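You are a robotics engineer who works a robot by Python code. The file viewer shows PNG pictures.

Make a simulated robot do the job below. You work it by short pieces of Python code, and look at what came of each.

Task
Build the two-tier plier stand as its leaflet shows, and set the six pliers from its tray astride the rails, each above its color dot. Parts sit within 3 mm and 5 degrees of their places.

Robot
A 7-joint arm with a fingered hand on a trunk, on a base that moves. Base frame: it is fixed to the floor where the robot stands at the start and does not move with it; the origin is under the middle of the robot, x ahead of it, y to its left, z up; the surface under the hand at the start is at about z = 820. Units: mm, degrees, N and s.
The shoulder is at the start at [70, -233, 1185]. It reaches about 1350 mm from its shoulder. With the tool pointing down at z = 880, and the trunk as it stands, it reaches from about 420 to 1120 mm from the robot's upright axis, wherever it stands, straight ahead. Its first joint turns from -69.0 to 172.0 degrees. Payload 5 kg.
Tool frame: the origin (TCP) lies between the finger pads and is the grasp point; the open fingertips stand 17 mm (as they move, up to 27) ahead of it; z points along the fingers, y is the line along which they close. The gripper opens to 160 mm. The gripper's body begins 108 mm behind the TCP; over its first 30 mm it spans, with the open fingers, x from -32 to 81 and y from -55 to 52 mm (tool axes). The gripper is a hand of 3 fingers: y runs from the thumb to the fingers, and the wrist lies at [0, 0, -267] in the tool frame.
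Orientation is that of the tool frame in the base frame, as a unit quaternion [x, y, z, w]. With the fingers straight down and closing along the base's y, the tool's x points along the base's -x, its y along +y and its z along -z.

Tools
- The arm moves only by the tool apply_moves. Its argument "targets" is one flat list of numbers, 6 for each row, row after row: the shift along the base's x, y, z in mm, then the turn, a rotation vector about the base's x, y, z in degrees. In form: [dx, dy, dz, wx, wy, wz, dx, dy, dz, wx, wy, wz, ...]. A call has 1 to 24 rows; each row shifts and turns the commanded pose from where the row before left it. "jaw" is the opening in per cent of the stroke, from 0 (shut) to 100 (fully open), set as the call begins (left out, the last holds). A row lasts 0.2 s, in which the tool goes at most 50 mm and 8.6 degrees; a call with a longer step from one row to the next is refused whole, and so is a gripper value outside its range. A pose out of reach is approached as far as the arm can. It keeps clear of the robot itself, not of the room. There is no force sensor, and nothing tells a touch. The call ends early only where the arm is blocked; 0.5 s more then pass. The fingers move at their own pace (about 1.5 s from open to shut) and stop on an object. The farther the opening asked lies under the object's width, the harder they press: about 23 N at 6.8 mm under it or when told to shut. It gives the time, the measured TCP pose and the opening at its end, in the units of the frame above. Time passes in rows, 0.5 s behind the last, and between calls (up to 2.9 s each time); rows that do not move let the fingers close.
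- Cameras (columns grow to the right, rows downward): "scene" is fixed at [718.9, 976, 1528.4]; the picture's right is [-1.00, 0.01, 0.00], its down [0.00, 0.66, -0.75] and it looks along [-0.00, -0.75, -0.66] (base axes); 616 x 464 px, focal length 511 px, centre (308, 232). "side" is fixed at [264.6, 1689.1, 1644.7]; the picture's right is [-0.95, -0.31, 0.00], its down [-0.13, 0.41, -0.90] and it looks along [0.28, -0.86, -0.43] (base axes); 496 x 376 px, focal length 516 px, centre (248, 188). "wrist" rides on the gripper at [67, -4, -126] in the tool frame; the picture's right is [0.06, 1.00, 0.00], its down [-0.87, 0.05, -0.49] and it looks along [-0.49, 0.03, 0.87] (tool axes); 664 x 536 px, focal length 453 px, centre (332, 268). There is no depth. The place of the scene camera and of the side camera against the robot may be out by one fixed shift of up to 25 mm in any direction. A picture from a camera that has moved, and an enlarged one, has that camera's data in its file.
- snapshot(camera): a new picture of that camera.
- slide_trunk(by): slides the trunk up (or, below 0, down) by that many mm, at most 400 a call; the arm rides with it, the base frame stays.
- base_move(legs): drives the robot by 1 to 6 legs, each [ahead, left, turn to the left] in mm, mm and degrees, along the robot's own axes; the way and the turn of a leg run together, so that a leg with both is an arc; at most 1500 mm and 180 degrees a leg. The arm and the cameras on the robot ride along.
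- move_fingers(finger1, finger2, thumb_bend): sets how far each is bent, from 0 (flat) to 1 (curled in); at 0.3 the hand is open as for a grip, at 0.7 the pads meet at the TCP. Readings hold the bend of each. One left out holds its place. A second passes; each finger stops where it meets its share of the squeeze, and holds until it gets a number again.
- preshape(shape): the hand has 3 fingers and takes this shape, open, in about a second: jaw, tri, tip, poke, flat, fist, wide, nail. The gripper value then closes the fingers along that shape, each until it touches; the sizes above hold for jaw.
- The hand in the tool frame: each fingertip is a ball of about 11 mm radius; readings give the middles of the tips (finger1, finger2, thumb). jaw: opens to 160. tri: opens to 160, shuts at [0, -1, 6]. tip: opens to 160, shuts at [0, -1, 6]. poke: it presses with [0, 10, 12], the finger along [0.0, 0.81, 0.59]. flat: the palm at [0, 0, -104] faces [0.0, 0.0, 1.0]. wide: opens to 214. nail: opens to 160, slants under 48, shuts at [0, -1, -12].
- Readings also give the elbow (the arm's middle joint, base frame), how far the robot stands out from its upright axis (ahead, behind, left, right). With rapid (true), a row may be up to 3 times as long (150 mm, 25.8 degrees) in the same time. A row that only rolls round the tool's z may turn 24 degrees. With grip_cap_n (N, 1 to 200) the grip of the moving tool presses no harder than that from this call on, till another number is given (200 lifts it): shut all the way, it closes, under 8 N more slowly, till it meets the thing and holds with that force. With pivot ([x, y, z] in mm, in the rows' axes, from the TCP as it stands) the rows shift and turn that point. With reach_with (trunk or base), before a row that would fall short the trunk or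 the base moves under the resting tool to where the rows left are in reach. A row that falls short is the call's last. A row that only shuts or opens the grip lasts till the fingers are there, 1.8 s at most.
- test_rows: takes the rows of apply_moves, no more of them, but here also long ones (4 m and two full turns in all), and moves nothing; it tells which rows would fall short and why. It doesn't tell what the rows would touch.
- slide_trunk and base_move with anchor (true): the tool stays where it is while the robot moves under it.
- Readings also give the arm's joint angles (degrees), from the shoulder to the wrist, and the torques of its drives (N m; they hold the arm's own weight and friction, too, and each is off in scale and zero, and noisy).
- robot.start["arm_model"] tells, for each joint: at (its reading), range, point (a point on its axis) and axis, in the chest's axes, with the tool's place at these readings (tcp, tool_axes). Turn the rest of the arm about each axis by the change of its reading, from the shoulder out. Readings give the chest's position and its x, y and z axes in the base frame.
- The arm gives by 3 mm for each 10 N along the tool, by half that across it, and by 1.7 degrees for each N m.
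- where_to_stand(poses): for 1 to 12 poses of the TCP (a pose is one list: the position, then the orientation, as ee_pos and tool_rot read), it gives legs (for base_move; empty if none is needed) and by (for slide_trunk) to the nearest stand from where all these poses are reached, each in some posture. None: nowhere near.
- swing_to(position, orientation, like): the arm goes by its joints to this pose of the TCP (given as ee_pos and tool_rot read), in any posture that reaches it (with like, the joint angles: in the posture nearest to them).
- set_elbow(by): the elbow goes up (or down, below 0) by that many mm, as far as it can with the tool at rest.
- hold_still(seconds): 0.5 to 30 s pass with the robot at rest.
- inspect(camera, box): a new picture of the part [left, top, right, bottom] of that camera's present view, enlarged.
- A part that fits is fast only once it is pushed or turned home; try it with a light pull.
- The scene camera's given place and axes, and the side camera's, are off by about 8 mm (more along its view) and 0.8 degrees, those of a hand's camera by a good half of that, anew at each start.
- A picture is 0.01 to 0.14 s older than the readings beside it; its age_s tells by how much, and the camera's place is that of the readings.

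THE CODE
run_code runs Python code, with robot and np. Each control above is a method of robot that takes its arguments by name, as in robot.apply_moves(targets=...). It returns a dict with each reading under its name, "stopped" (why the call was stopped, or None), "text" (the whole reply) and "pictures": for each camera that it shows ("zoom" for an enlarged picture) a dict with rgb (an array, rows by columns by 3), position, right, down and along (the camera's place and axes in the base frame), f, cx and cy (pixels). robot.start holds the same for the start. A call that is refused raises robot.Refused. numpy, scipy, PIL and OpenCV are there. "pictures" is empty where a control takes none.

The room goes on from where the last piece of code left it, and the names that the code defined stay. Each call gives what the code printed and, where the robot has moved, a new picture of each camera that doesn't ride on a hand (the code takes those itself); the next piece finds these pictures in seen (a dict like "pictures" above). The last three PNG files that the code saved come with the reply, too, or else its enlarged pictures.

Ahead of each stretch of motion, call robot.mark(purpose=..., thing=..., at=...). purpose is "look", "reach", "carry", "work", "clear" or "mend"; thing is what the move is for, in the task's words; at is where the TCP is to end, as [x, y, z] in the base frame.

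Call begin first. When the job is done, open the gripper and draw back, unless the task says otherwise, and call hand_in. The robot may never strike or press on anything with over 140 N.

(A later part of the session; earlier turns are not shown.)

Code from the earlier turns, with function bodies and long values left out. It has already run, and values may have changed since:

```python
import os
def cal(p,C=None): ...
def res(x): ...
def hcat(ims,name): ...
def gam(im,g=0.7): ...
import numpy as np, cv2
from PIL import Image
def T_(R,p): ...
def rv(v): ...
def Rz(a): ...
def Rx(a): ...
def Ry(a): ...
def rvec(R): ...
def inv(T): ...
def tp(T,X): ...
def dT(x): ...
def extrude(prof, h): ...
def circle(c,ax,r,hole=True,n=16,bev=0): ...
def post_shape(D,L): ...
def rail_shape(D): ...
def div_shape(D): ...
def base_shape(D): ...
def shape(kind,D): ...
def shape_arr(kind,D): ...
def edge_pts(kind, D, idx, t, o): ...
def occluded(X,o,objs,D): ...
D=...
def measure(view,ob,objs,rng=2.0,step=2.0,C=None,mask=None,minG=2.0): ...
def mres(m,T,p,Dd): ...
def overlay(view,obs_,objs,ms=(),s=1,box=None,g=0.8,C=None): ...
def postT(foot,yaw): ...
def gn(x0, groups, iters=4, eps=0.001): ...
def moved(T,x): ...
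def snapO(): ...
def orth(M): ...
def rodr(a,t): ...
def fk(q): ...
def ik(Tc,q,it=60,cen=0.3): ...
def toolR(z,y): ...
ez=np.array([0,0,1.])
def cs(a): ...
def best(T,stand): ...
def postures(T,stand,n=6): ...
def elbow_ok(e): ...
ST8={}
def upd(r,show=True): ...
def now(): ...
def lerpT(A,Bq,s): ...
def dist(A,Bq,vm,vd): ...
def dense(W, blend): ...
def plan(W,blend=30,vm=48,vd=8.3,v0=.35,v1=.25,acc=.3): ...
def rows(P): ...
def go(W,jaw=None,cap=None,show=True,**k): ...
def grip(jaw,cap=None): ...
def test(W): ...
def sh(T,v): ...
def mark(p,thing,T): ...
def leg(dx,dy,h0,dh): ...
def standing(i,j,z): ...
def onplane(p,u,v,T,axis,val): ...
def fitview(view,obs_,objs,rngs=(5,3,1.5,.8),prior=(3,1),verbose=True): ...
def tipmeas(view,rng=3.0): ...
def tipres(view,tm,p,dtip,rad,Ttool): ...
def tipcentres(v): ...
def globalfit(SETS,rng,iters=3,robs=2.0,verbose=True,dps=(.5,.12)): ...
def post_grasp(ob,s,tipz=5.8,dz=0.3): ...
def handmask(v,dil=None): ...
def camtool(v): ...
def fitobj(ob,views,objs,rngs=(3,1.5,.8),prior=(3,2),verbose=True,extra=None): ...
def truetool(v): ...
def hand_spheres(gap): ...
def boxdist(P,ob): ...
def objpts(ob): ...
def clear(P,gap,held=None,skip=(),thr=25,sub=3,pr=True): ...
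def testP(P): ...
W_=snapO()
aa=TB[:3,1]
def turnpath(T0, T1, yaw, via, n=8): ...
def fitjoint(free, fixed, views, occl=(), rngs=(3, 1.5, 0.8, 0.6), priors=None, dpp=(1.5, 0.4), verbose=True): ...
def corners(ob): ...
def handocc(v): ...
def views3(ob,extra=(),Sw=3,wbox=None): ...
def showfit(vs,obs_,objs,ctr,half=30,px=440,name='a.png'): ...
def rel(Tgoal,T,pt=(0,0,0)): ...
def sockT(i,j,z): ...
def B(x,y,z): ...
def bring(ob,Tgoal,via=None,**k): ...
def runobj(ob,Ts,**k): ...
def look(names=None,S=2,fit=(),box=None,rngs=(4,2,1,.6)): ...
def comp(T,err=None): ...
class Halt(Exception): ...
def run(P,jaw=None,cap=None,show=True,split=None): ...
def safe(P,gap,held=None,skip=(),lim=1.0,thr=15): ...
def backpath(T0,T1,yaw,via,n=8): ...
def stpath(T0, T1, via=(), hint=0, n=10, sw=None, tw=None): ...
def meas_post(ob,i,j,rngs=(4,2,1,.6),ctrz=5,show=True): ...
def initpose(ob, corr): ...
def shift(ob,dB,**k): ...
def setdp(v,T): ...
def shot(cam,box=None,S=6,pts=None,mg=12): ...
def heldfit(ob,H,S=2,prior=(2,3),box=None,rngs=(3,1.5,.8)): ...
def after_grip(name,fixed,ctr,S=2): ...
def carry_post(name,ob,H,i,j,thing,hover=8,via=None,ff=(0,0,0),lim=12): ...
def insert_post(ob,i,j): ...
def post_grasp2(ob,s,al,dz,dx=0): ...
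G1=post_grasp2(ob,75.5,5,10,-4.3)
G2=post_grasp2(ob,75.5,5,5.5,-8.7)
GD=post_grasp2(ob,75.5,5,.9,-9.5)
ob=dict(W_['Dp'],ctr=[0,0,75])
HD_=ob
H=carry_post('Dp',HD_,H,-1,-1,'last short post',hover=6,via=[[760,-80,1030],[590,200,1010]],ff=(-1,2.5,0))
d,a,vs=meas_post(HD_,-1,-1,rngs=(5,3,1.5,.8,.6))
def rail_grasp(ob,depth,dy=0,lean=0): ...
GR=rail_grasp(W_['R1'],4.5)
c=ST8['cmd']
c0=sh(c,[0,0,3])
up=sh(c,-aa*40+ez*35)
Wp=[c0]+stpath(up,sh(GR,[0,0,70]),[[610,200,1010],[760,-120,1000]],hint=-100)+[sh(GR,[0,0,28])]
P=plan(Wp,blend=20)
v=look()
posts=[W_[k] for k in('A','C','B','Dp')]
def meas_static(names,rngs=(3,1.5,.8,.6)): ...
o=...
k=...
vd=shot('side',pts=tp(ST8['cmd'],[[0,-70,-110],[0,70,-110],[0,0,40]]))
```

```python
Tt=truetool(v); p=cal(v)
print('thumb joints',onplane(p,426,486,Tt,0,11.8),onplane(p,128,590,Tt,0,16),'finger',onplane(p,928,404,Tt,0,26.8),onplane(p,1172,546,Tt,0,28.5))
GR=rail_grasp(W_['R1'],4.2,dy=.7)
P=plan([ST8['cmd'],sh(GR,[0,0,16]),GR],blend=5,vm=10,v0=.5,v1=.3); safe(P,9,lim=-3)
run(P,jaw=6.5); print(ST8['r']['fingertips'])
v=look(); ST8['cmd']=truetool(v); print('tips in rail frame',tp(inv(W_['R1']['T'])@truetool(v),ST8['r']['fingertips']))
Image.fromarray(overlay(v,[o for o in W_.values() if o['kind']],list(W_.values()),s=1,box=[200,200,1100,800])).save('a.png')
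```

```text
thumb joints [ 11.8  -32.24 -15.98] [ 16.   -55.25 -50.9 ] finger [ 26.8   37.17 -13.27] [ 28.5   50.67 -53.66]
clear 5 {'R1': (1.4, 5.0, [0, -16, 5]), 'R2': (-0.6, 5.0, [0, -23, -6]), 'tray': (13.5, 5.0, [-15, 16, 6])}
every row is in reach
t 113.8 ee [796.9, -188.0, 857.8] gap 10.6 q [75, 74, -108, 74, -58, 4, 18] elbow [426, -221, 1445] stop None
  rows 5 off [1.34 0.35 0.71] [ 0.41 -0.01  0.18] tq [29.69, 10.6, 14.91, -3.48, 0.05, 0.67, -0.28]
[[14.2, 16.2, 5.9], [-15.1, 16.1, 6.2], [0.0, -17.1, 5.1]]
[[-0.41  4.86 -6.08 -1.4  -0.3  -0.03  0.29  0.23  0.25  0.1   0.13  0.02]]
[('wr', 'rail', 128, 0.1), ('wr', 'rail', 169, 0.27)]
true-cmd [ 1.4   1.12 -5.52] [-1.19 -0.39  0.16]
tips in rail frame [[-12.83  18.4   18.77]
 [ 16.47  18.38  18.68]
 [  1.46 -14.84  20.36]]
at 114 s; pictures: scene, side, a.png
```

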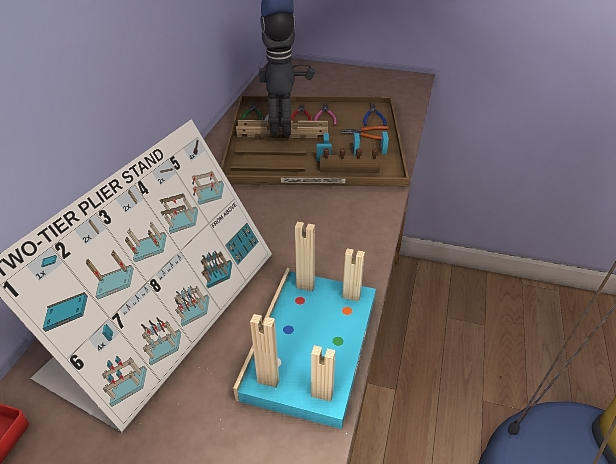

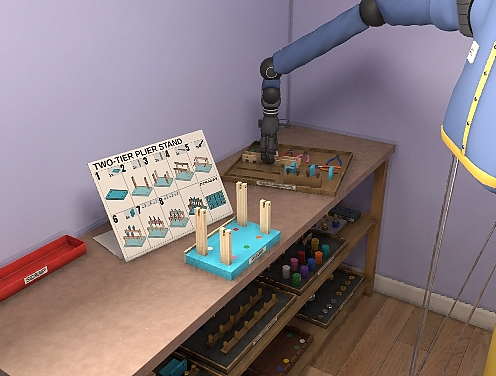

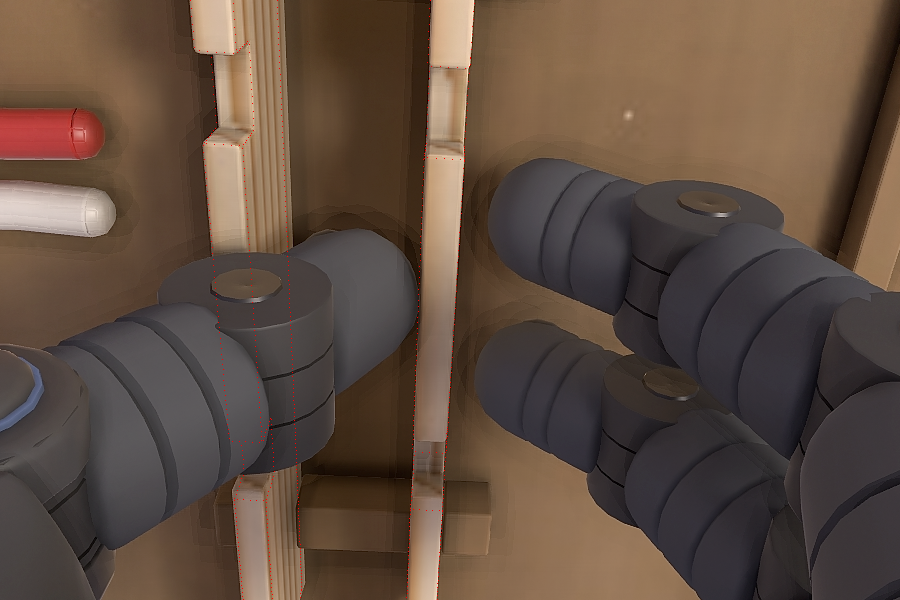

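```python
ST8['cmd']=GR.copy(); setdp(v,lerpT(GR,v['Ttool'],.3))
R2c=dict(W_['R2'],T=W_['R2']['T'].copy())
fitjoint([R2c],[W_['R1']],[v],rngs=(2,1.5,1,.6),priors=[[.3,1,.1,3,.05,.2]],dpp=(1,.25))
print('tips in rail frame',tp(inv(W_['R1']['T'])@truetool(v),ST8['r']['fingertips']), truetool(v)[:3,3]-GR[:3,3])
go([sh(GR,[-.5,-1.2,-.8])],vm=3,show=False)
grip(0)
HR=dict(W_['R1'],T=W_['R1']['T'].copy(),ctr=[0,0,25]); H=inv(ST8['cmd'])@HR['T']
H,v=heldfit(HR,H,prior=(1.5,3)); print('tips in rail frame',tp(inv(H),ST8['r']['fingertips']))
Image.fromarray(overlay(v,[HR],[HR],s=.8,box=[300,0,1100,1000])).save('a.png')
```

```text
[[ 0.12  0.98  0.01  2.34  0.   -0.08  0.13  0.12  0.09  0.21  0.05  0.04]
 [-0.86  1.27 -0.52  0.16  0.04  0.    0.21  0.41  0.44  0.17  0.12  0.02]]
[('wr', 'rail', 167, 0.19), ('wr', 'rail', 132, 0.04)]
tips in rail frame [[-14.09  18.38  24.5 ]
 [ 15.21  18.38  24.22]
 [  0.22 -14.88  25.1 ]] [ 0.19  0.98 -0.32]
t 115.4 ee [795.3, -191.2, 855.9] gap 3.4 q [75, 74, -108, 74, -58, 4, 17] elbow [426, -223, 1444] stop None
  tips [[15.4, 10.8, 6.4], [-15.7, 11.0, 5.7], [0.7, -12.7, 4.1]] [0.7, 0.7, 0.69]
fit [-0.3  -0.38  0.75 -1.43 -0.14 -0.22] sd [0.24 0.03 0.52 0.1  0.21 0.02] [('wrist', 130, 0.04)]
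in hand: moved [ 0.29 -0.38 -0.75] turned [ 1.43 -0.17  0.22]
tips in rail frame [[-15.63  11.17  23.  ]
 [ 15.47  11.47  23.61]
 [ -0.83 -12.32  24.67]]
at 115 s; pictures: scene, side, a.png
```

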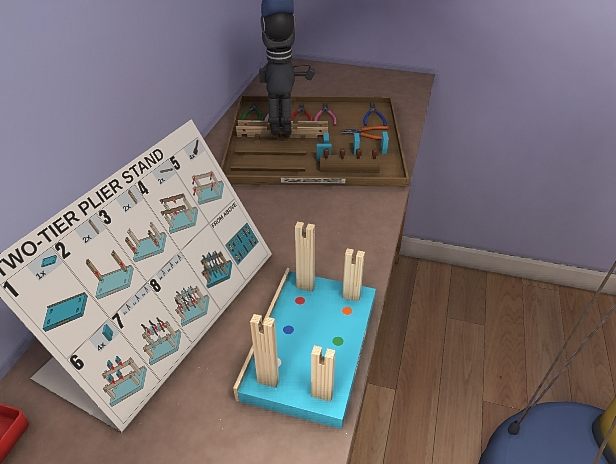

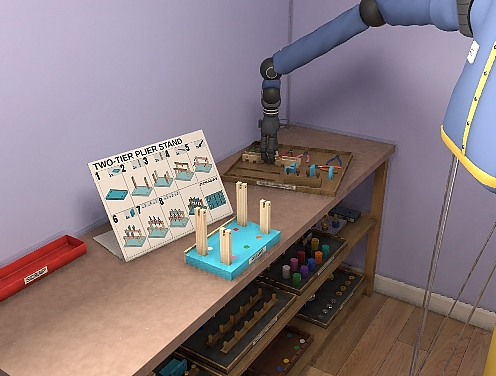

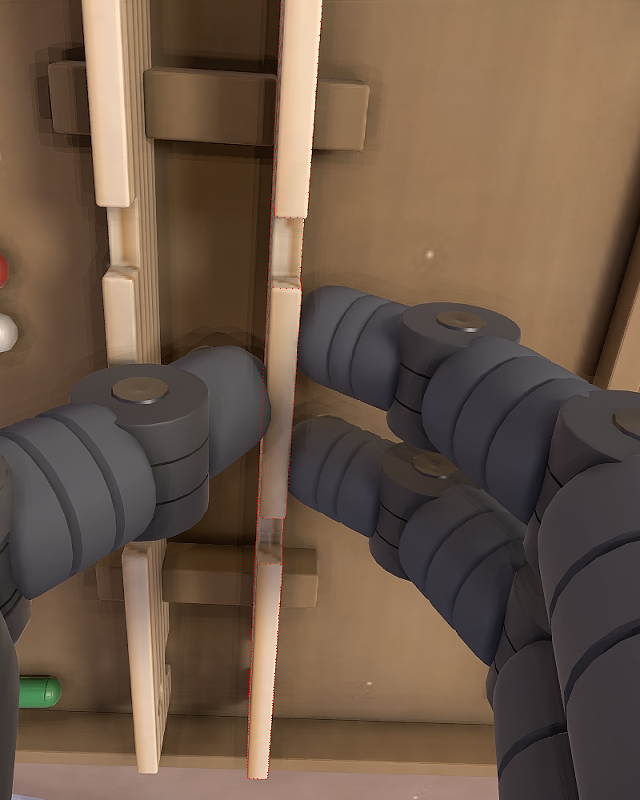

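```python
def railT(i,dz=0):
    L=D['L1'] if i>0 else D['L2']; return W_['base']['T']@T_(Rz(90),[i*D['row']/2,0,L-23.6-D['pd']-D['rnd']+dz])
def carry_rail(name,ob,H,i,thing,ff=(0,0,0)):
    W_.pop(name,None); c=ST8['cmd']
    mark('carry',thing,railT(i)@inv(H))
    go([sh(c,[0,0,30])],vm=12,v0=.4,v1=1,show=False)
    H,v=heldfit(ob,H,prior=(1.5,4),rngs=(4,2,1,.6)); print('tips in rail frame',tp(inv(H),ST8['r']['fingertips']))
    c=ST8['cmd']; PL=sh(railT(i,36)@inv(H),ff)
    P=plan([c]+stpath(sh(c,[0,0,20]),sh(PL,[0,0,18]),[[760,-130,1060],[660,330,PL[2,3]+70]],hint=-74)+[PL],blend=15); print('roll',ST8['roll'])
    safe(P,5,(ob,H),lim=3); o=clear(P[2:-3],5,(ob,H),thr=40); assert min([v[0] for v in o.values()]+[99])>12
    run(P); ob['T']=ST8['cmd']@H; return H
def meas_rail(ob,i,rngs=(4,2,1,.6),show=True,keep=True):
    ob['ctr']=[0,0,15]; pts=np.r_[corners(ob),tp(railT(i),[[-120,0,-30],[120,0,-30]])]
    vs=[shot('scene',pts=pts),shot('side',pts=pts),shot('wrist',[150,0,560,536],S=3)]
    st=[o for k,o in W_.items() if o['kind'] and o['T'][1,3]>200]
    fitjoint([ob],st,vs,rngs=rngs,dpp=(2.5,.4)); out=[]
    for j,k in zip((1,-1),('A','C') if i>0 else ('B','Dp')):
        L=D['L1'] if i>0 else D['L2']; Bq=W_['base']['T'][:3,:3]
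        d=Bq.T@(tp(ob['T'],[j*D['pitch']/2,0,D['rnd']])-tp(W_[k]['T'],[0,0,L-D['pd']])); out.append(d); print('  notch from slot floor',k,d)
    a=Bq.T@rvec(ob['T'][:3,:3]@railT(i)[:3,:3].T); print('  turn',a,'true-cmd',truetool(vs[2])[:3,3]-ST8['cmd'][:3,3])
    if show:
        ims=[]
        for v,j in((vs[0],1),(vs[1],1),(vs[2],1),(vs[1],-1)):
            showfit([v],[ob]+st,[ob]+st,tp(ob['T'],[j*100,0,10]),half=30,px=330,name='t.png'); ims.append(np.array(Image.open('t.png')))
        os.remove('t.png'); hcat(ims,'a.png')
    return np.array(out),a,vs
H=carry_rail('R1',HR,H,1,'rail for the tall posts',ff=(-.5,1.5,0))
dd,a,vs=meas_rail(HR,1,rngs=(5,3,1.5,.8,.6))
```

```text
fit [ 0.14  0.18  0.04 -0.92 -0.08  0.09] sd [0.21 0.02 0.47 0.35 0.19 0.02] [('wrist', 120, 0.06)]
in hand: moved [-0.13  0.18 -0.04] turned [ 0.92 -0.1  -0.09]
tips in rail frame [[-15.75  11.04  23.16]
 [ 15.36  11.29  23.71]
 [ -0.98 -12.5   24.42]]
roll -75.55191179648602
clear 18 {'held-A': (6.1, 18.0), 'held-C': (5.9, 18.0)}
every row is in reach
clear 13 {'held-C': (37.9, 13.0)}
t 120.6 ee [759.0, 462.6, 1030.9] gap 3.2 q [98, 35, -116, 102, -68, 5, 7] elbow [654, 81, 1549] stop None
  rows 18 off [1.3  0.74 2.31] [ 0.49  0.32 -0.01] tq [51.75, -3.57, 17.49, -1.36, 0.18, 0.95, -0.39]
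[[ 1.72 -0.64  1.28 -0.13 -0.39 -0.05  0.03  0.07  0.06  0.04  0.06  0.02]
 [ 1.64 -1.47  0.68 -0.09  0.08  0.04  0.09  0.18  0.08  0.04  0.02  0.02]]
[('sc', 'rail', 195, 0.08), ('si', 'rail', 249, 0.14), ('wr', 'rail', 125, 0.03), ('wr', 'base', 78, 0.03), ('wr', 'tall', 64, 0.06)]
  notch from slot floor A [ 1.02  0.88 37.2 ]
  notch from slot floor C [ 0.86  0.96 37.15]
  turn [-0.02 -0.41 -0.05] true-cmd [ 1.59 -1.03  1.22]
at 121 s; pictures: scene, side, a.png
```

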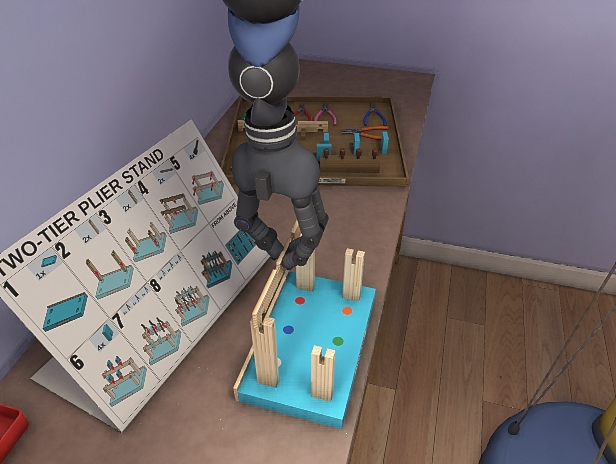

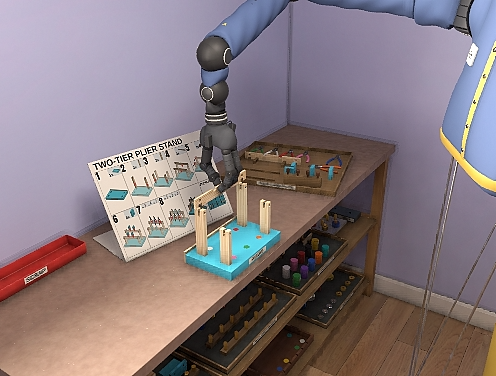

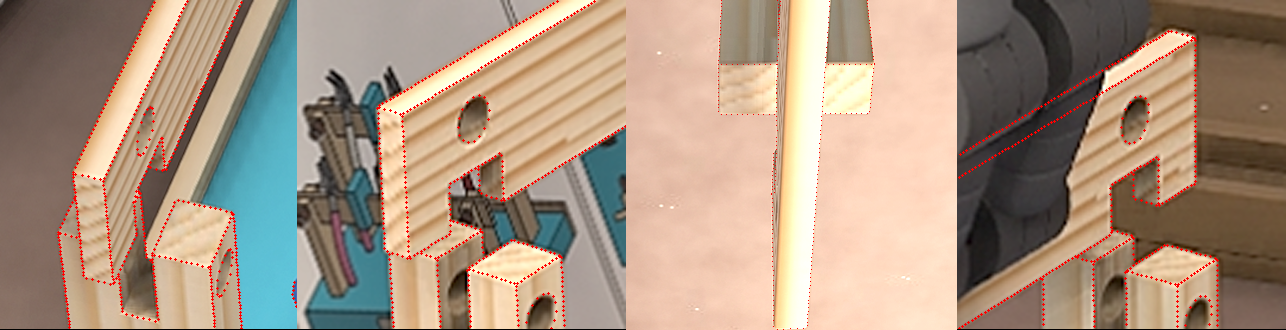

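```python
def rail_goal(i,dz):
    L=D['L1'] if i>0 else D['L2']; ks=('A','C') if i>0 else('B','Dp'); p=[tp(W_[k]['T'],[0,0,L-D['pd']]) for k in ks]
    x=(p[0]-p[1]); x[2]=0; x/=np.linalg.norm(x); return T_(np.array([x,np.cross(ez,x),ez]).T,(p[0]+p[1])/2+ez*(dz-D['rnd']))
def insert_rail(ob,i):
    T=rail_goal(i,23); 
    bring(ob,T,via=[rail_goal(i,32)],vm=6,blend=2,show=False)
    dd,a,vs=meas_rail(ob,i,rngs=(3,1.5,.8,.6))
    if np.abs(dd[:,0]).max()>.8:
        bring(ob,rail_goal(i,22.5),vm=3,show=False); dd,a,vs=meas_rail(ob,i,rngs=(3,1.5,.8,.6))
    assert np.abs(dd[:,0]).max()<.9
    m=dd.mean(0); v_=-(W_['base']['T'][:3,:2]@m[:2])*.8
    runobj(ob,[sh(ob['T'],v_+[0,0,z-m[2]]) for z in(min(21.5,m[2]),20.3,18.8,16.5,14)])
    dd,a,vs=meas_rail(ob,i); assert dd[:,2].max()<17
    m=dd.mean(0); v_=-W_['base']['T'][:3,1]*m[1]
    runobj(ob,[sh(ob['T'],v_+[0,0,z-m[2]]) for z in(12,10.5,9,6.5)])
    dd,a,vs=meas_rail(ob,i); assert dd[:,2].max()<8.8
    m=dd.mean(0)
    runobj(ob,[sh(ob['T'],[0,0,z-m[2]]) for z in(3.5,.5,-1.5,-2.5)]); ob['T']=rail_goal(i,0)
    dd,a,vs=meas_rail(ob,i)
insert_rail(HR,1)
```

```text
[[ 0.98 -0.45 -0.19  0.06 -0.44  0.19  0.04  0.07  0.07  0.04  0.06  0.02]
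 [ 1.11 -1.1   1.09  0.   -0.02  0.01  0.1   0.18  0.08  0.04  0.02  0.02]]
[('sc', 'rail', 194, 0.1), ('si', 'rail', 223, 0.11), ('wr', 'rail', 120, 0.03), ('wr', 'base', 78, 0.03), ('wr', 'tall', 68, 0.03)]
  notch from slot floor A [ 0.77 -0.19 23.19]
  notch from slot floor C [ 1.44 -0.1  22.43]
  turn [ 0.19 -0.41  0.19] true-cmd [ 2.47 -1.56  1.05]
[[ 0.16 -0.66 -0.65  0.1   0.13  0.18  0.03  0.08  0.07  0.05  0.06  0.02]
 [-0.48 -1.32 -0.19  0.12 -0.01 -0.14  0.09  0.19  0.08  0.04  0.02  0.02]]
[('sc', 'rail', 191, 0.08), ('si', 'rail', 222, 0.13), ('wr', 'rail', 125, 0.04), ('wr', 'base', 80, 0.04), ('wr', 'tall', 81, 0.04)]
  notch from slot floor A [ 0.01 -0.63 22.02]
  notch from slot floor C [ 0.63 -0.54 21.68]
  turn [0.07 0.15 0.18] true-cmd [ 2.67 -2.3   0.74]
t 124.1 ee [757.2, 461.9, 1006.4] gap 3.2 q [96, 35, -116, 101, -67, 4, 6] elbow [655, 85, 1536] stop None
  rows 5 off [ 1.55 -0.27  0.11] [0.54 0.3  0.38] tq [49.54, -4.99, 15.66, -1.56, 0.52, 0.76, -0.17]
[[ 0.02  0.6   0.23  0.03 -0.   -0.03  0.03  0.07  0.07  0.05  0.06  0.02]
 [ 0.43 -2.    0.46 -0.04  0.07  0.02  0.09  0.18  0.08  0.04  0.02  0.02]]
[('sc', 'rail', 179, 0.07), ('si', 'rail', 206, 0.13), ('wr', 'rail', 121, 0.03), ('wr', 'base', 77, 0.03), ('wr', 'tall', 87, 0.05)]
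  notch from slot floor A [-0.33  0.43 14.45]
  notch from slot floor C [ 0.18  0.51 14.  ]
  turn [0.1  0.16 0.15] true-cmd [ 2.7  -1.64  0.66]
t 125.2 ee [756.8, 461.7, 998.9] gap 3.2 q [96, 35, -116, 101, -67, 4, 5] elbow [658, 82, 1529] stop None
  rows 4 off [ 1.28 -0.02  0.34] [0.54 0.3  0.38] tq [49.91, -3.98, 17.0, -1.76, 0.14, 0.58, -0.52]
[[ 0.07 -0.29  0.05 -0.03 -0.08  0.01  0.03  0.07  0.07  0.05  0.06  0.02]
 [ 0.43 -2.71  0.71  0.1   0.04 -0.02  0.09  0.18  0.08  0.04  0.02  0.02]]
[('sc', 'rail', 164, 0.08), ('si', 'rail', 169, 0.15), ('wr', 'rail', 113, 0.02), ('wr', 'base', 75, 0.03), ('wr', 'tall', 90, 0.04)]
  notch from slot floor A [-0.2  -0.31  6.76]
  notch from slot floor C [ 0.36 -0.22  6.34]
  turn [0.09 0.07 0.16] true-cmd [ 2.76 -1.89  0.6 ]
t 126.5 ee [756.6, 461.5, 991.8] gap 3.3 q [95, 35, -116, 100, -66, 3, 5] elbow [659, 84, 1525] stop None
  rows 4 off [ 1.08 -0.22  2.29] [0.44 0.23 0.29] tq [46.54, -4.75, 16.18, -1.36, -0.04, 0.68, -0.23]
[[-0.47 -0.7   0.13 -0.13 -0.3   0.13  0.04  0.08  0.07  0.05  0.07  0.02]
 [ 0.88 -2.42  0.81  0.08 -0.06 -0.12  0.1   0.19  0.09  0.04  0.02  0.02]]
[('sc', 'rail', 158, 0.1), ('si', 'rail', 152, 0.15), ('wr', 'rail', 131, 0.03), ('wr', 'base', 74, 0.04), ('wr', 'tall', 98, 0.05)]
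  notch from slot floor A [-0.45 -0.85  0.12]
  notch from slot floor C [-0.01 -0.76  0.13]
  turn [-0.03 -0.33  0.13] true-cmd [ 2.29 -2.41  3.16]
at 126 s; pictures: scene, side, a.png
```

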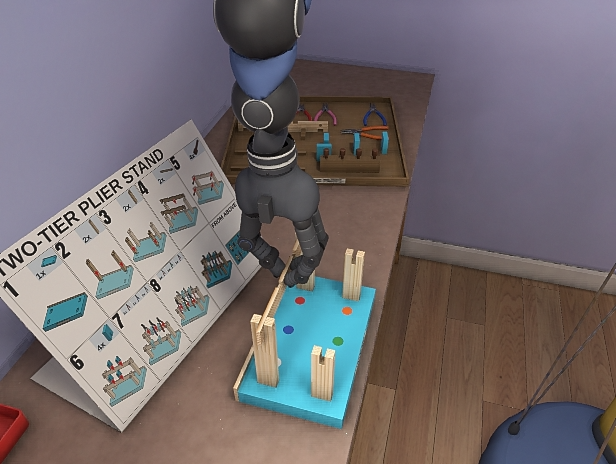

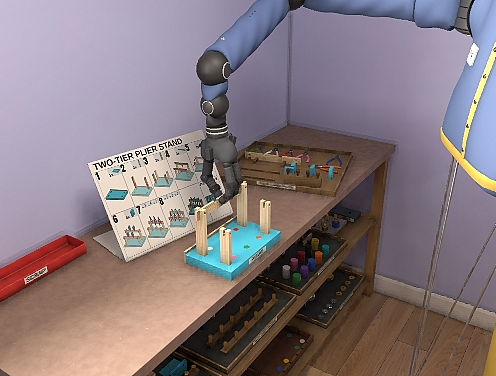

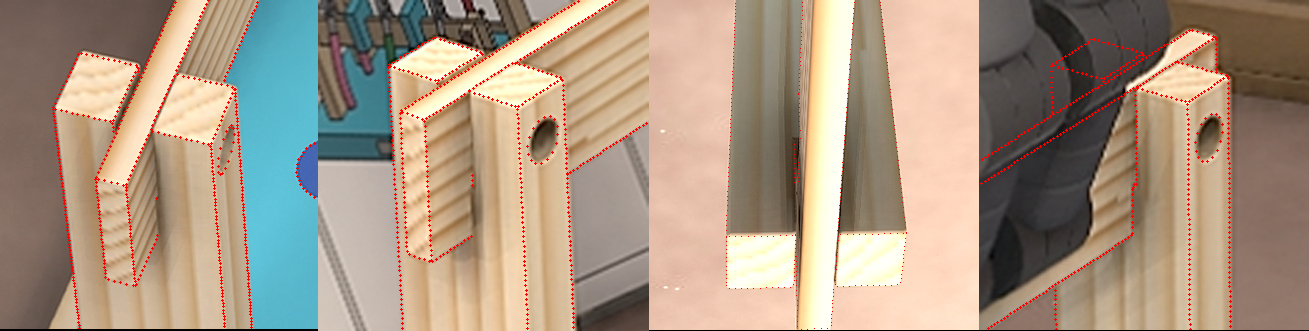

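```python
go([sh(ST8['cmd'],ez*2.6+aa*.8)],vm=3)
dd,a,vs=meas_rail(HR,1,rngs=(1.5,.8,.6))
```

```text
t 128.0 ee [756.4, 463.5, 993.3] gap 3.9 q [95, 35, -116, 100, -66, 3, 5] elbow [662, 86, 1529] stop None
  rows 3 off [0.66 1.01 1.19] [0.44 0.23 0.29] tq [49.85, -3.66, 16.27, -2.57, 0.09, 0.73, -0.31]
[[ 0.6  -0.41 -1.3  -0.46 -2.42  0.12  0.05  0.1   0.08  0.06  0.11  0.03]
 [-0.36 -0.44 -0.19 -0.19 -0.25  0.02  0.13  0.27  0.1   0.06  0.02  0.02]]
[('sc', 'rail', 152, 0.14), ('si', 'rail', 146, 0.29), ('wr', 'rail', 105, 0.27), ('wr', 'base', 68, 0.1), ('wr', 'tall', 65, 0.18)]
  notch from slot floor A [ 0.24 -1.06 -0.8 ]
  notch from slot floor C [ 1.1  -0.98 -1.53]
  turn [ 0.19 -2.78  0.24] true-cmd [ 1.08 -1.13  0.64]
at 128 s; pictures: scene, side, a.png
```

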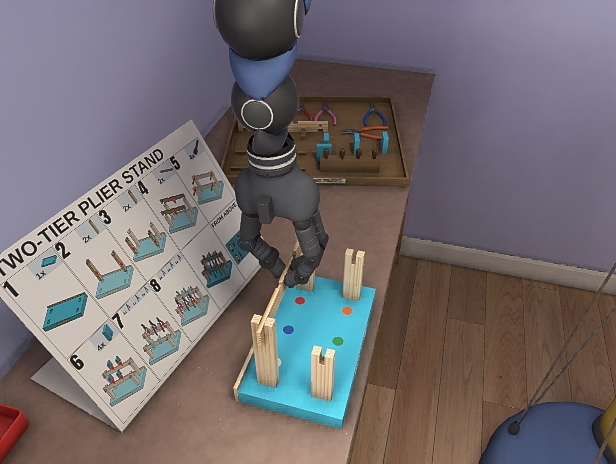

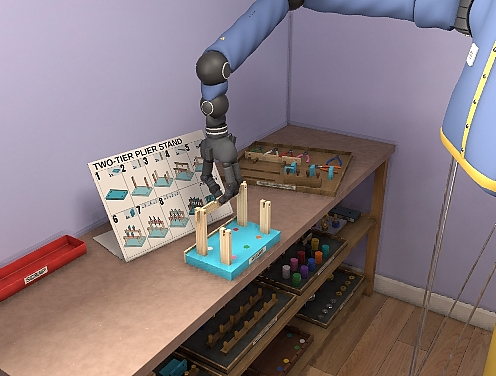

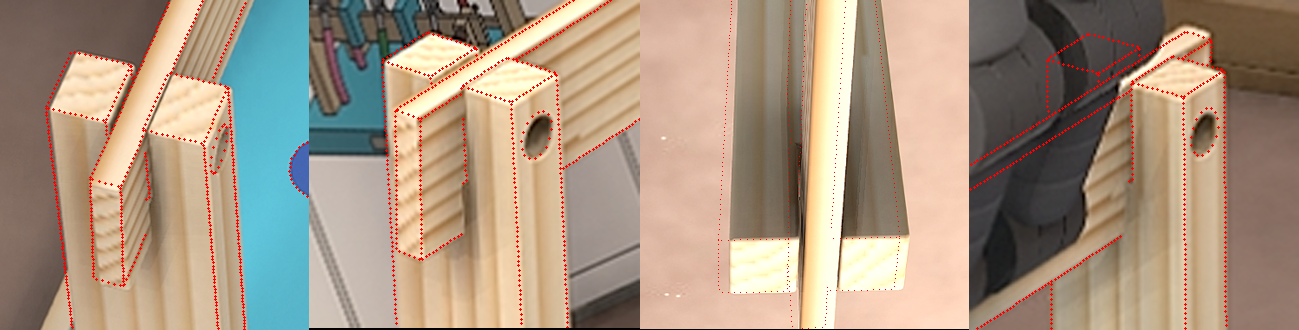

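```python
def refit_rail(ob,i,vs,rngs=(4,2,1,.6)):
    st=[o for k,o in W_.items() if o['kind'] and o['T'][1,3]>200]
    fitjoint([ob],st,vs,rngs=rngs,dpp=(2.5,.4))
    for j,k in zip((1,-1),('A','C') if i>0 else ('B','Dp')):
        L=D['L1'] if i>0 else D['L2']; Bq=W_['base']['T'][:3,:3]
        d=Bq.T@(tp(ob['T'],[j*D['pitch']/2,0,D['rnd']])-tp(W_[k]['T'],[0,0,L-D['pd']])); print('  notch from slot floor',k,d)
    print('  turn',Bq.T@rvec(ob['T'][:3,:3]@railT(i)[:3,:3].T))
    showfit(vs,[ob]+st,[ob]+st,tp(ob['T'],[100,0,10]),half=30,px=330)
HR['T']=rail_goal(1,0); setdp(vs[2],sh(ST8['cmd'],[2.5,-2,.6])); refit_rail(HR,1,vs)
print(truetool(vs[2])[:3,3]-ST8['cmd'][:3,3])
```

```text
[[-0.46 -0.04 -0.22 -0.25 -0.23  0.14  0.04  0.08  0.07  0.05  0.07  0.02]
 [ 1.26 -2.78 -0.66  0.24  0.07 -0.12  0.1   0.21  0.09  0.05  0.02  0.02]]
[('sc', 'rail', 156, 0.22), ('si', 'rail', 155, 0.21), ('wr', 'rail', 127, 0.07), ('wr', 'base', 73, 0.06), ('wr', 'tall', 98, 0.07)]
  notch from slot floor A [-0.65 -0.22 -0.47]
  notch from slot floor C [-0.16 -0.14  0.02]
  turn [-0.17 -0.3   0.14]
[ 2.18 -2.53  0.64]
at 128 s; pictures: a.png
```

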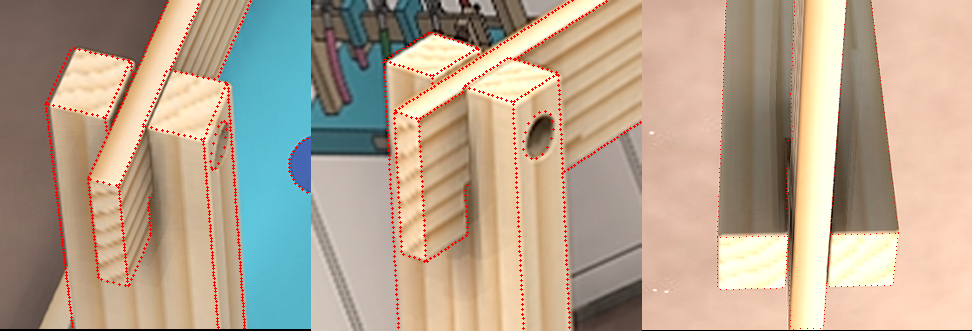

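```python
W_['R1']=dict(kind='rail',T=rail_goal(1,0),ctr=[0,0,15])
GR=rail_grasp(W_['R2'],9)
c=ST8['cmd']; up=sh(c,[0,0,35])
Wp=[c]+stpath(up,sh(GR,[0,0,70]),[[680,300,1090],[780,-150,1030]],hint=74)+[sh(GR,[0,0,30])]; print(ST8['roll'])
P=plan(Wp,blend=15); safe(P,20,lim=1.5); o=clear(P[3:-2],20,thr=40); assert min([v[0] for v in o.values()]+[99])>12
mark('clear','rail for the tall posts',up)
run([c,c]+P[1:3],jaw=12,show=False)
mark('reach','second rail',GR)
run(P[2:])
def look(names=None,S=2,fit=(),box=None,rngs=(4,2,1,.6),pri=[2,2,.05,.05,.05,2]):
    v=shot('wrist',box,S=S); objs=list(W_.values())
    fixed=[o for k,o in W_.items() if o['kind'] and k not in fit and (names is None or k in names)]
    occl=[o for k,o in W_.items() if not any(o is f for f in fixed) and k not in fit]
    fitjoint([W_[k] for k in fit],fixed,[v],occl=occl,rngs=rngs,dpp=(1.5,.25),priors=[pri]*len(fit) if fit else None)
    Tt=truetool(v); e=(Tt[:3,3]-ST8['cmd'][:3,3],rvec(Tt[:3,:3]@ST8['cmd'][:3,:3].T)); print('true-cmd',*e)
    assert np.abs(v['dp'][:3]).max()<4 and np.abs(v['dp'][3:]).max()<.7
    ST8['cmd']=Tt; return v
def report(names):
    for k in names:
        o=W_[k]
        if o['kind'] in('tall','short'):
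            i,j=dict(A=(1,1),C=(1,-1),B=(-1,1),Dp=(-1,-1))[k]; L=D['L1'] if i>0 else D['L2']; print(k,end=' '); rel(standing(i,j,-23.6),o['T'],[0,0,L-10])
        elif o['kind']=='rail': print(k,end=' '); rel(railT(1 if k=='R1' else -1),o['T'],[0,0,20])
vs2=meas_static(['A','C','B','Dp','R1']); report(['A','C','B','Dp','R1'])
vt=shot('scene',[225,105,340,150]); W_['R2']['ctr']=[0,0,0]
v=shot('wrist',S=2); fitjoint([W_['R2']],[],[vt,v],rngs=(3,2,1,.6),priors=[[1,1,.05,3,.02,.5]],dpp=(1.5,.2)); print(truetool(v)[:3,3]-ST8['cmd'][:3,3])
Image.fromarray(overlay(v,[W_['R2']],[W_['R2']],s=.5)).save('a.png')
```

```text
75.40659185604758
clear 19 {'R1': (4.8, 0.3, [0, -22, 5])}
every row is in reach
clear 14 {'C': (35.9, 0.3, [0, -22, 5]), 'R1': (34.4, 0.0, [0, -22, 5])}
t 134.6 ee [796.1, -220.7, 881.9] gap 20.5 q [82, 75, -116, 72, -57, 8, 16] elbow [424, -224, 1474] stop None
  rows 17 off [ 1.34  0.28 -0.43] [ 0.43 -0.24  0.18] tq [28.34, 7.47, 15.32, -4.2, -0.04, 0.45, -0.38]
[[ 0.    0.   -0.   -0.    0.   -0.    0.03  0.04  0.02  0.01  0.01  0.02]]
[('sc', 'base', 365, 0.06), ('si', 'base', 362, 0.06)]
A from its place (back,left,up): [-0.04  0.15  0.07] turn [-0.   -0.01  0.27]
C from its place (back,left,up): [-0.07  0.68  0.08] turn [-0.36 -0.06  1.46]
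B from its place (back,left,up): [-0.02  0.05  0.09] turn [-0.02 -0.01 -0.1 ]
Dp from its place (back,left,up): [-0.28  0.27  0.27] turn [-0.22 -0.05 -0.09]
R1 from its place (back,left,up): [-0.22  0.41  0.44] turn [-0.05 -0.13  0.14]
[[-0.02  0.47  0.   -0.08 -0.    0.02  0.07  0.15  0.05  0.26  0.02  0.07]
 [-0.02  0.58 -0.88 -0.01 -0.01 -0.01  0.33  0.53  0.54  0.18  0.14  0.07]]
[('sc', 'rail', 284, 0.1), ('wr', 'rail', 137, 0.05)]
[ 1.16  1.22 -0.64]
at 135 s; pictures: scene, side, a.png
```

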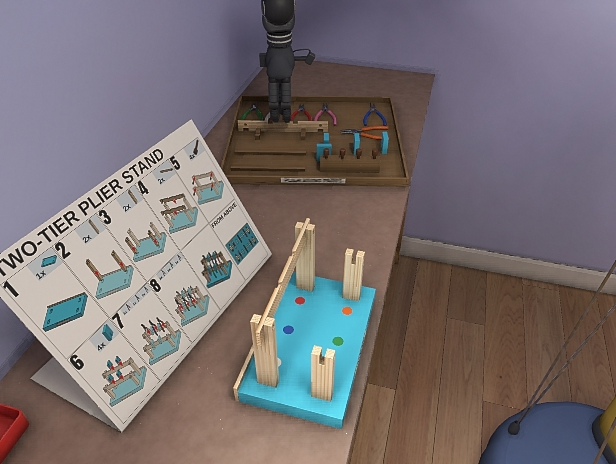

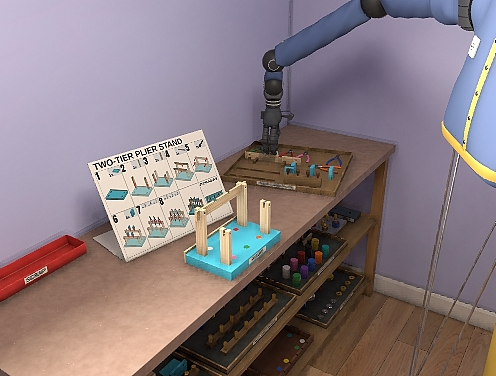

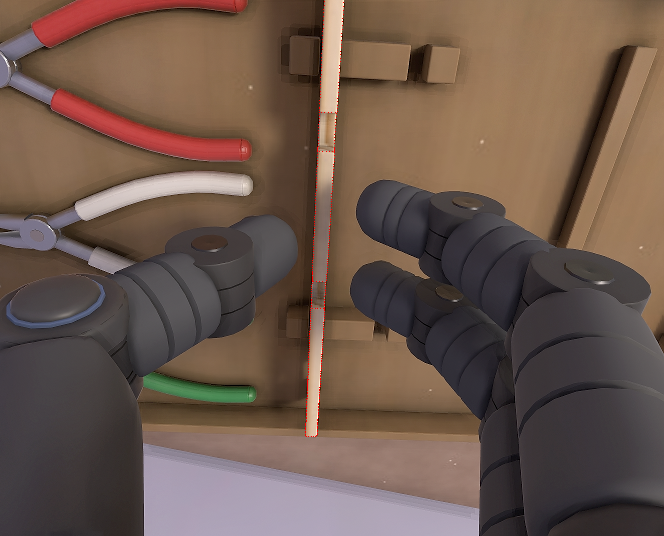

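```python
ST8['cmd']=truetool(v)
GR=rail_grasp(W_['R2'],8)
P=plan([ST8['cmd'],sh(GR,[0,0,16]),GR],blend=5,vm=14,v0=.5,v1=.3); safe(P,20,lim=1)
run(P); grip(0)
HR2=dict(W_['R2'],T=W_['R2']['T'].copy(),ctr=[0,0,25]); H=inv(ST8['cmd'])@HR2['T']
def carry_rail(name,ob,H,i,thing,ff=(0,0,0),via=None):
    W_.pop(name,None); c=ST8['cmd']
    mark('carry',thing,railT(i)@inv(H))
    go([sh(c,[0,0,30])],vm=14,v0=.4,v1=1,show=False)
    H,v=heldfit(ob,H,prior=(1.5,4),rngs=(4,2,1,.6)); print('tips in rail frame',tp(inv(H),ST8['r']['fingertips']))
    c=ST8['cmd']; PL=sh(railT(i,35)@inv(H),ff)
    P=plan([c]+stpath(sh(c,[0,0,20]),sh(PL,[0,0,18]),via,hint=-74)+[PL],blend=15); print('roll',ST8['roll'])
    safe(P,5,(ob,H),lim=3); o=clear(P[2:-3],5,(ob,H),thr=40); assert min([v[0] for v in o.values()]+[99])>12
    run(P); ob['T']=ST8['cmd']@H; return H
H=carry_rail('R2',HR2,H,-1,'rail for the short posts',ff=(-1.3,1,-1),via=[[720,-130,1040],[570,300,1070]])
dd,a,vs=meas_rail(HR2,-1,rngs=(5,3,1.5,.8,.6)); ST8['cmd']=truetool(vs[2])
```

```text
clear 4 {'R2': (7.5, 2.3, [15, 21, 6]), 'tray': (9.7, 4.0, [-15, 21, 6]), 'table': (13.8, 4.0, [-15, 21, 6])}
every row is in reach
t 135.8 ee [796.4, -221.8, 853.5] gap 20.5 q [78, 74, -114, 70, -54, 8, 16] elbow [433, -222, 1456] stop None
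  rows 4 off [ 1.66 -1.32  0.17] [ 0.51 -0.13  0.16] tq [28.77, 10.15, 13.95, -4.02, 0.28, 0.32, -0.28]
t 137.1 ee [796.5, -221.6, 853.4] gap 1.5 q [78, 74, -114, 70, -54, 8, 16] elbow [433, -222, 1456] stop None
  tips [[15.1, 10.8, 6.0], [-14.5, 9.9, 6.6], [0.5, -11.9, 4.5]] [0.7, 0.7, 0.69]
fit [-0.07  0.52  0.24 -2.37 -0.57  0.55] sd [0.22 0.03 0.47 0.1  0.19 0.02] [('wrist', 127, 0.04)]
in hand: moved [ 0.09  0.52 -0.25] turned [ 2.36 -0.62 -0.55]
tips in rail frame [[-14.76  10.19  21.25]
 [ 14.63   9.94  20.23]
 [ -0.24 -11.75  23.19]]
roll -74.85180025714142
clear 20 {'held-B': (4.0, 20.0), 'held-Dp': (3.9, 20.0)}
every row is in reach
clear 15 {'held-R1': (16.7, 11.3), 'held-C': (15.1, 11.7), 'held-Dp': (36.7, 15.0)}
t 142.9 ee [676.6, 483.6, 988.1] gap 1.4 q [89, 34, -112, 108, -69, -5, 14] elbow [665, 90, 1506] stop None
  rows 20 off [ 0.04 -1.06  1.87] [ 0.27  0.37 -0.22] tq [48.36, -1.1, 16.72, 1.49, 0.3, 0.25, -0.39]
[[ 2.22 -1.94  1.71 -0.16  0.06  0.38  0.03  0.07  0.07  0.05  0.06  0.01]
 [ 0.6  -0.44  0.32 -0.08  0.05 -0.06  0.08  0.13  0.09  0.03  0.02  0.01]]
[('sc', 'rail', 239, 0.07), ('si', 'rail', 237, 0.11), ('wr', 'rail', 126, 0.04), ('wr', 'base', 72, 0.02), ('wr', 'tall', 32, 0.07), ('wr', 'short', 80, 0.04)]
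  notch from slot floor B [ 0.49 -0.72 35.32]
  notch from slot floor Dp [ 2.07 -0.9  35.75]
  turn [-0.17  0.02  0.38] true-cmd [ 1.99 -2.53  2.21]
at 143 s; pictures: scene, side, a.png
```

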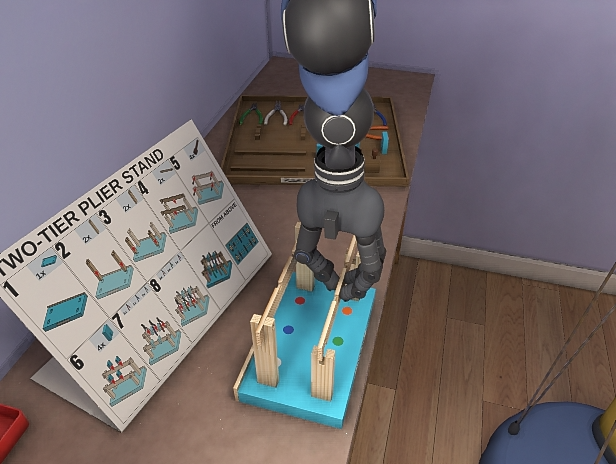

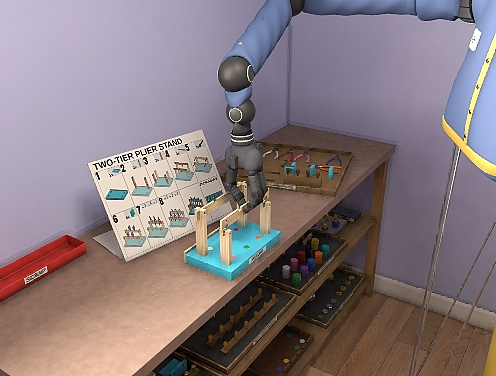

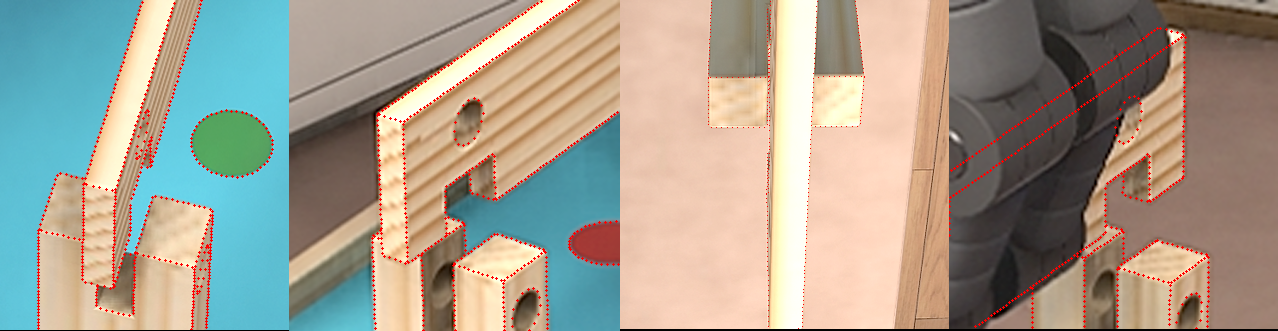

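```python
ob=HR2;i=-1
bring(ob,rail_goal(i,23),via=[rail_goal(i,32)],vm=6,blend=2,show=False)
dd,a,vs=meas_rail(ob,i,rngs=(3,1.5,.8,.6)); ST8['cmd']=truetool(vs[2])
if np.abs(dd[:,0]).max()>.8 or abs(dd[0,0]-dd[1,0])>.7:
    bring(ob,rail_goal(i,22.5),vm=3,show=False); dd,a,vs=meas_rail(ob,i,rngs=(3,1.5,.8,.6)); ST8['cmd']=truetool(vs[2])
assert np.abs(dd[:,0]).max()<.9
m=dd.mean(0); v_=-(W_['base']['T'][:3,:2]@m[:2])*.8
runobj(ob,[sh(ob['T'],v_+[0,0,z-m[2]]) for z in(min(21.5,m[2]),20.3,18.8,16.5,14)])
dd,a,vs=meas_rail(ob,i); assert dd[:,2].max()<17
m=dd.mean(0); v_=-W_['base']['T'][:3,1]*m[1]
runobj(ob,[sh(ob['T'],v_+[0,0,z-m[2]]) for z in(12,10.5,9,6.5,4)])
dd,a,vs=meas_rail(ob,i); assert dd[:,2].max()<7
m=dd.mean(0); v_=-W_['base']['T'][:3,1]*m[1]
runobj(ob,[sh(ob['T'],v_+[0,0,z-m[2]]) for z in(2,0,-1.2)]); ob['T']=rail_goal(i,0)
dd,a,vs=meas_rail(ob,i)
```

```text
[[ 0.2   0.11 -0.57 -0.13  0.07  0.46  0.03  0.07  0.07  0.05  0.06  0.01]
 [ 1.03 -0.55  1.39  0.02 -0.01 -0.09  0.08  0.13  0.09  0.03  0.02  0.01]]
[('sc', 'rail', 233, 0.06), ('si', 'rail', 220, 0.11), ('wr', 'rail', 126, 0.04), ('wr', 'base', 77, 0.04), ('wr', 'tall', 21, 0.03), ('wr', 'short', 89, 0.04)]
  notch from slot floor B [-0.64  0.23 22.28]
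  notch from slot floor Dp [ 0.96  0.06 22.57]
  turn [-0.13  0.03  0.38] true-cmd [ 0.2   0.11 -0.49]
[[-0.03 -0.48 -0.32 -0.07 -0.1  -0.34  0.03  0.07  0.07  0.05  0.06  0.01]
 [ 1.49 -0.74  0.44 -0.04  0.07 -0.05  0.08  0.12  0.09  0.03  0.02  0.01]]
[('sc', 'rail', 227, 0.06), ('si', 'rail', 214, 0.1), ('wr', 'rail', 122, 0.03), ('wr', 'base', 76, 0.03), ('wr', 'tall', 25, 0.04), ('wr', 'short', 77, 0.05)]
  notch from slot floor B [ 0.71 -0.39 22.21]
  notch from slot floor Dp [-0.48 -0.56 22.16]
  turn [-0.04 -0.12 -0.42] true-cmd [-0.04 -0.46 -0.32]
t 146.6 ee [675.8, 483.7, 965.8] gap 1.6 q [87, 34, -112, 107, -68, -7, 14] elbow [661, 92, 1495] stop None
  rows 5 off [-1.67  0.58 -1.17] [0.11 0.12 0.04] tq [47.4, -0.6, 16.67, 0.72, 0.11, 0.4, -0.46]
[[-0.32  0.52 -0.06 -0.22  0.22  0.31  0.03  0.07  0.08  0.06  0.06  0.02]
 [ 1.39 -1.86 -0.22 -0.04  0.07  0.02  0.08  0.12  0.09  0.03  0.02  0.01]]
[('sc', 'rail', 212, 0.05), ('si', 'rail', 196, 0.12), ('wr', 'rail', 126, 0.04), ('wr', 'base', 75, 0.02), ('wr', 'tall', 23, 0.02), ('wr', 'short', 95, 0.04)]
  notch from slot floor B [-0.39  0.38 13.5 ]
  notch from slot floor Dp [-0.49  0.2  14.38]
  turn [-0.3   0.03 -0.1 ] true-cmd [-0.38  0.62 -0.16]
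t 147.9 ee [676.4, 487.1, 956.8] gap 1.6 q [86, 34, -112, 106, -68, -7, 14] elbow [661, 98, 1485] stop None
  rows 5 off [-0.99  4.26 -0.23] [0.11 0.12 0.04] tq [50.41, -3.82, 16.58, 0.89, 0.14, 0.26, -0.33]
[[-0.3  -0.37 -0.56 -0.17  0.04  0.02  0.03  0.08  0.08  0.06  0.06  0.02]
 [ 2.29 -0.77  0.66 -0.2   0.   -0.04  0.08  0.12  0.1   0.03  0.02  0.01]]
[('sc', 'rail', 194, 0.07), ('si', 'rail', 160, 0.16), ('wr', 'rail', 123, 0.04), ('wr', 'base', 67, 0.05), ('wr', 'tall', 23, 0.06), ('wr', 'short', 95, 0.14)]
  notch from slot floor B [-0.61 -0.37  2.7 ]
  notch from slot floor Dp [-0.64 -0.54  4.19]
  turn [-0.48  0.02 -0.08] true-cmd [-0.65  0.34 -0.38]
t 148.8 ee [674.7, 485.6, 953.5] gap 1.5 q [86, 34, -112, 106, -67, -8, 13] elbow [658, 95, 1483] stop None
  rows 3 off [-2.81  2.32  1.11] [0.11 0.12 0.04] tq [47.06, -2.43, 16.39, 0.56, 0.13, 0.49, -0.34]
[[-0.51  0.31  0.22 -0.16  0.07 -0.01  0.03  0.07  0.08  0.06  0.06  0.02]
 [ 1.08  0.41  0.76 -0.09  0.12  0.05  0.08  0.12  0.1   0.03  0.02  0.01]]
[('sc', 'rail', 191, 0.06), ('si', 'rail', 155, 0.13), ('wr', 'rail', 119, 0.03), ('wr', 'base', 69, 0.04), ('wr', 'tall', 23, 0.07), ('wr', 'short', 95, 0.12)]
  notch from slot floor B [-0.57  0.23  0.01]
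  notch from slot floor Dp [-0.59  0.05  0.43]
  turn [-0.17  0.02 -0.08] true-cmd [-0.78  0.53  0.64]
at 149 s; pictures: scene, side, a.png
```

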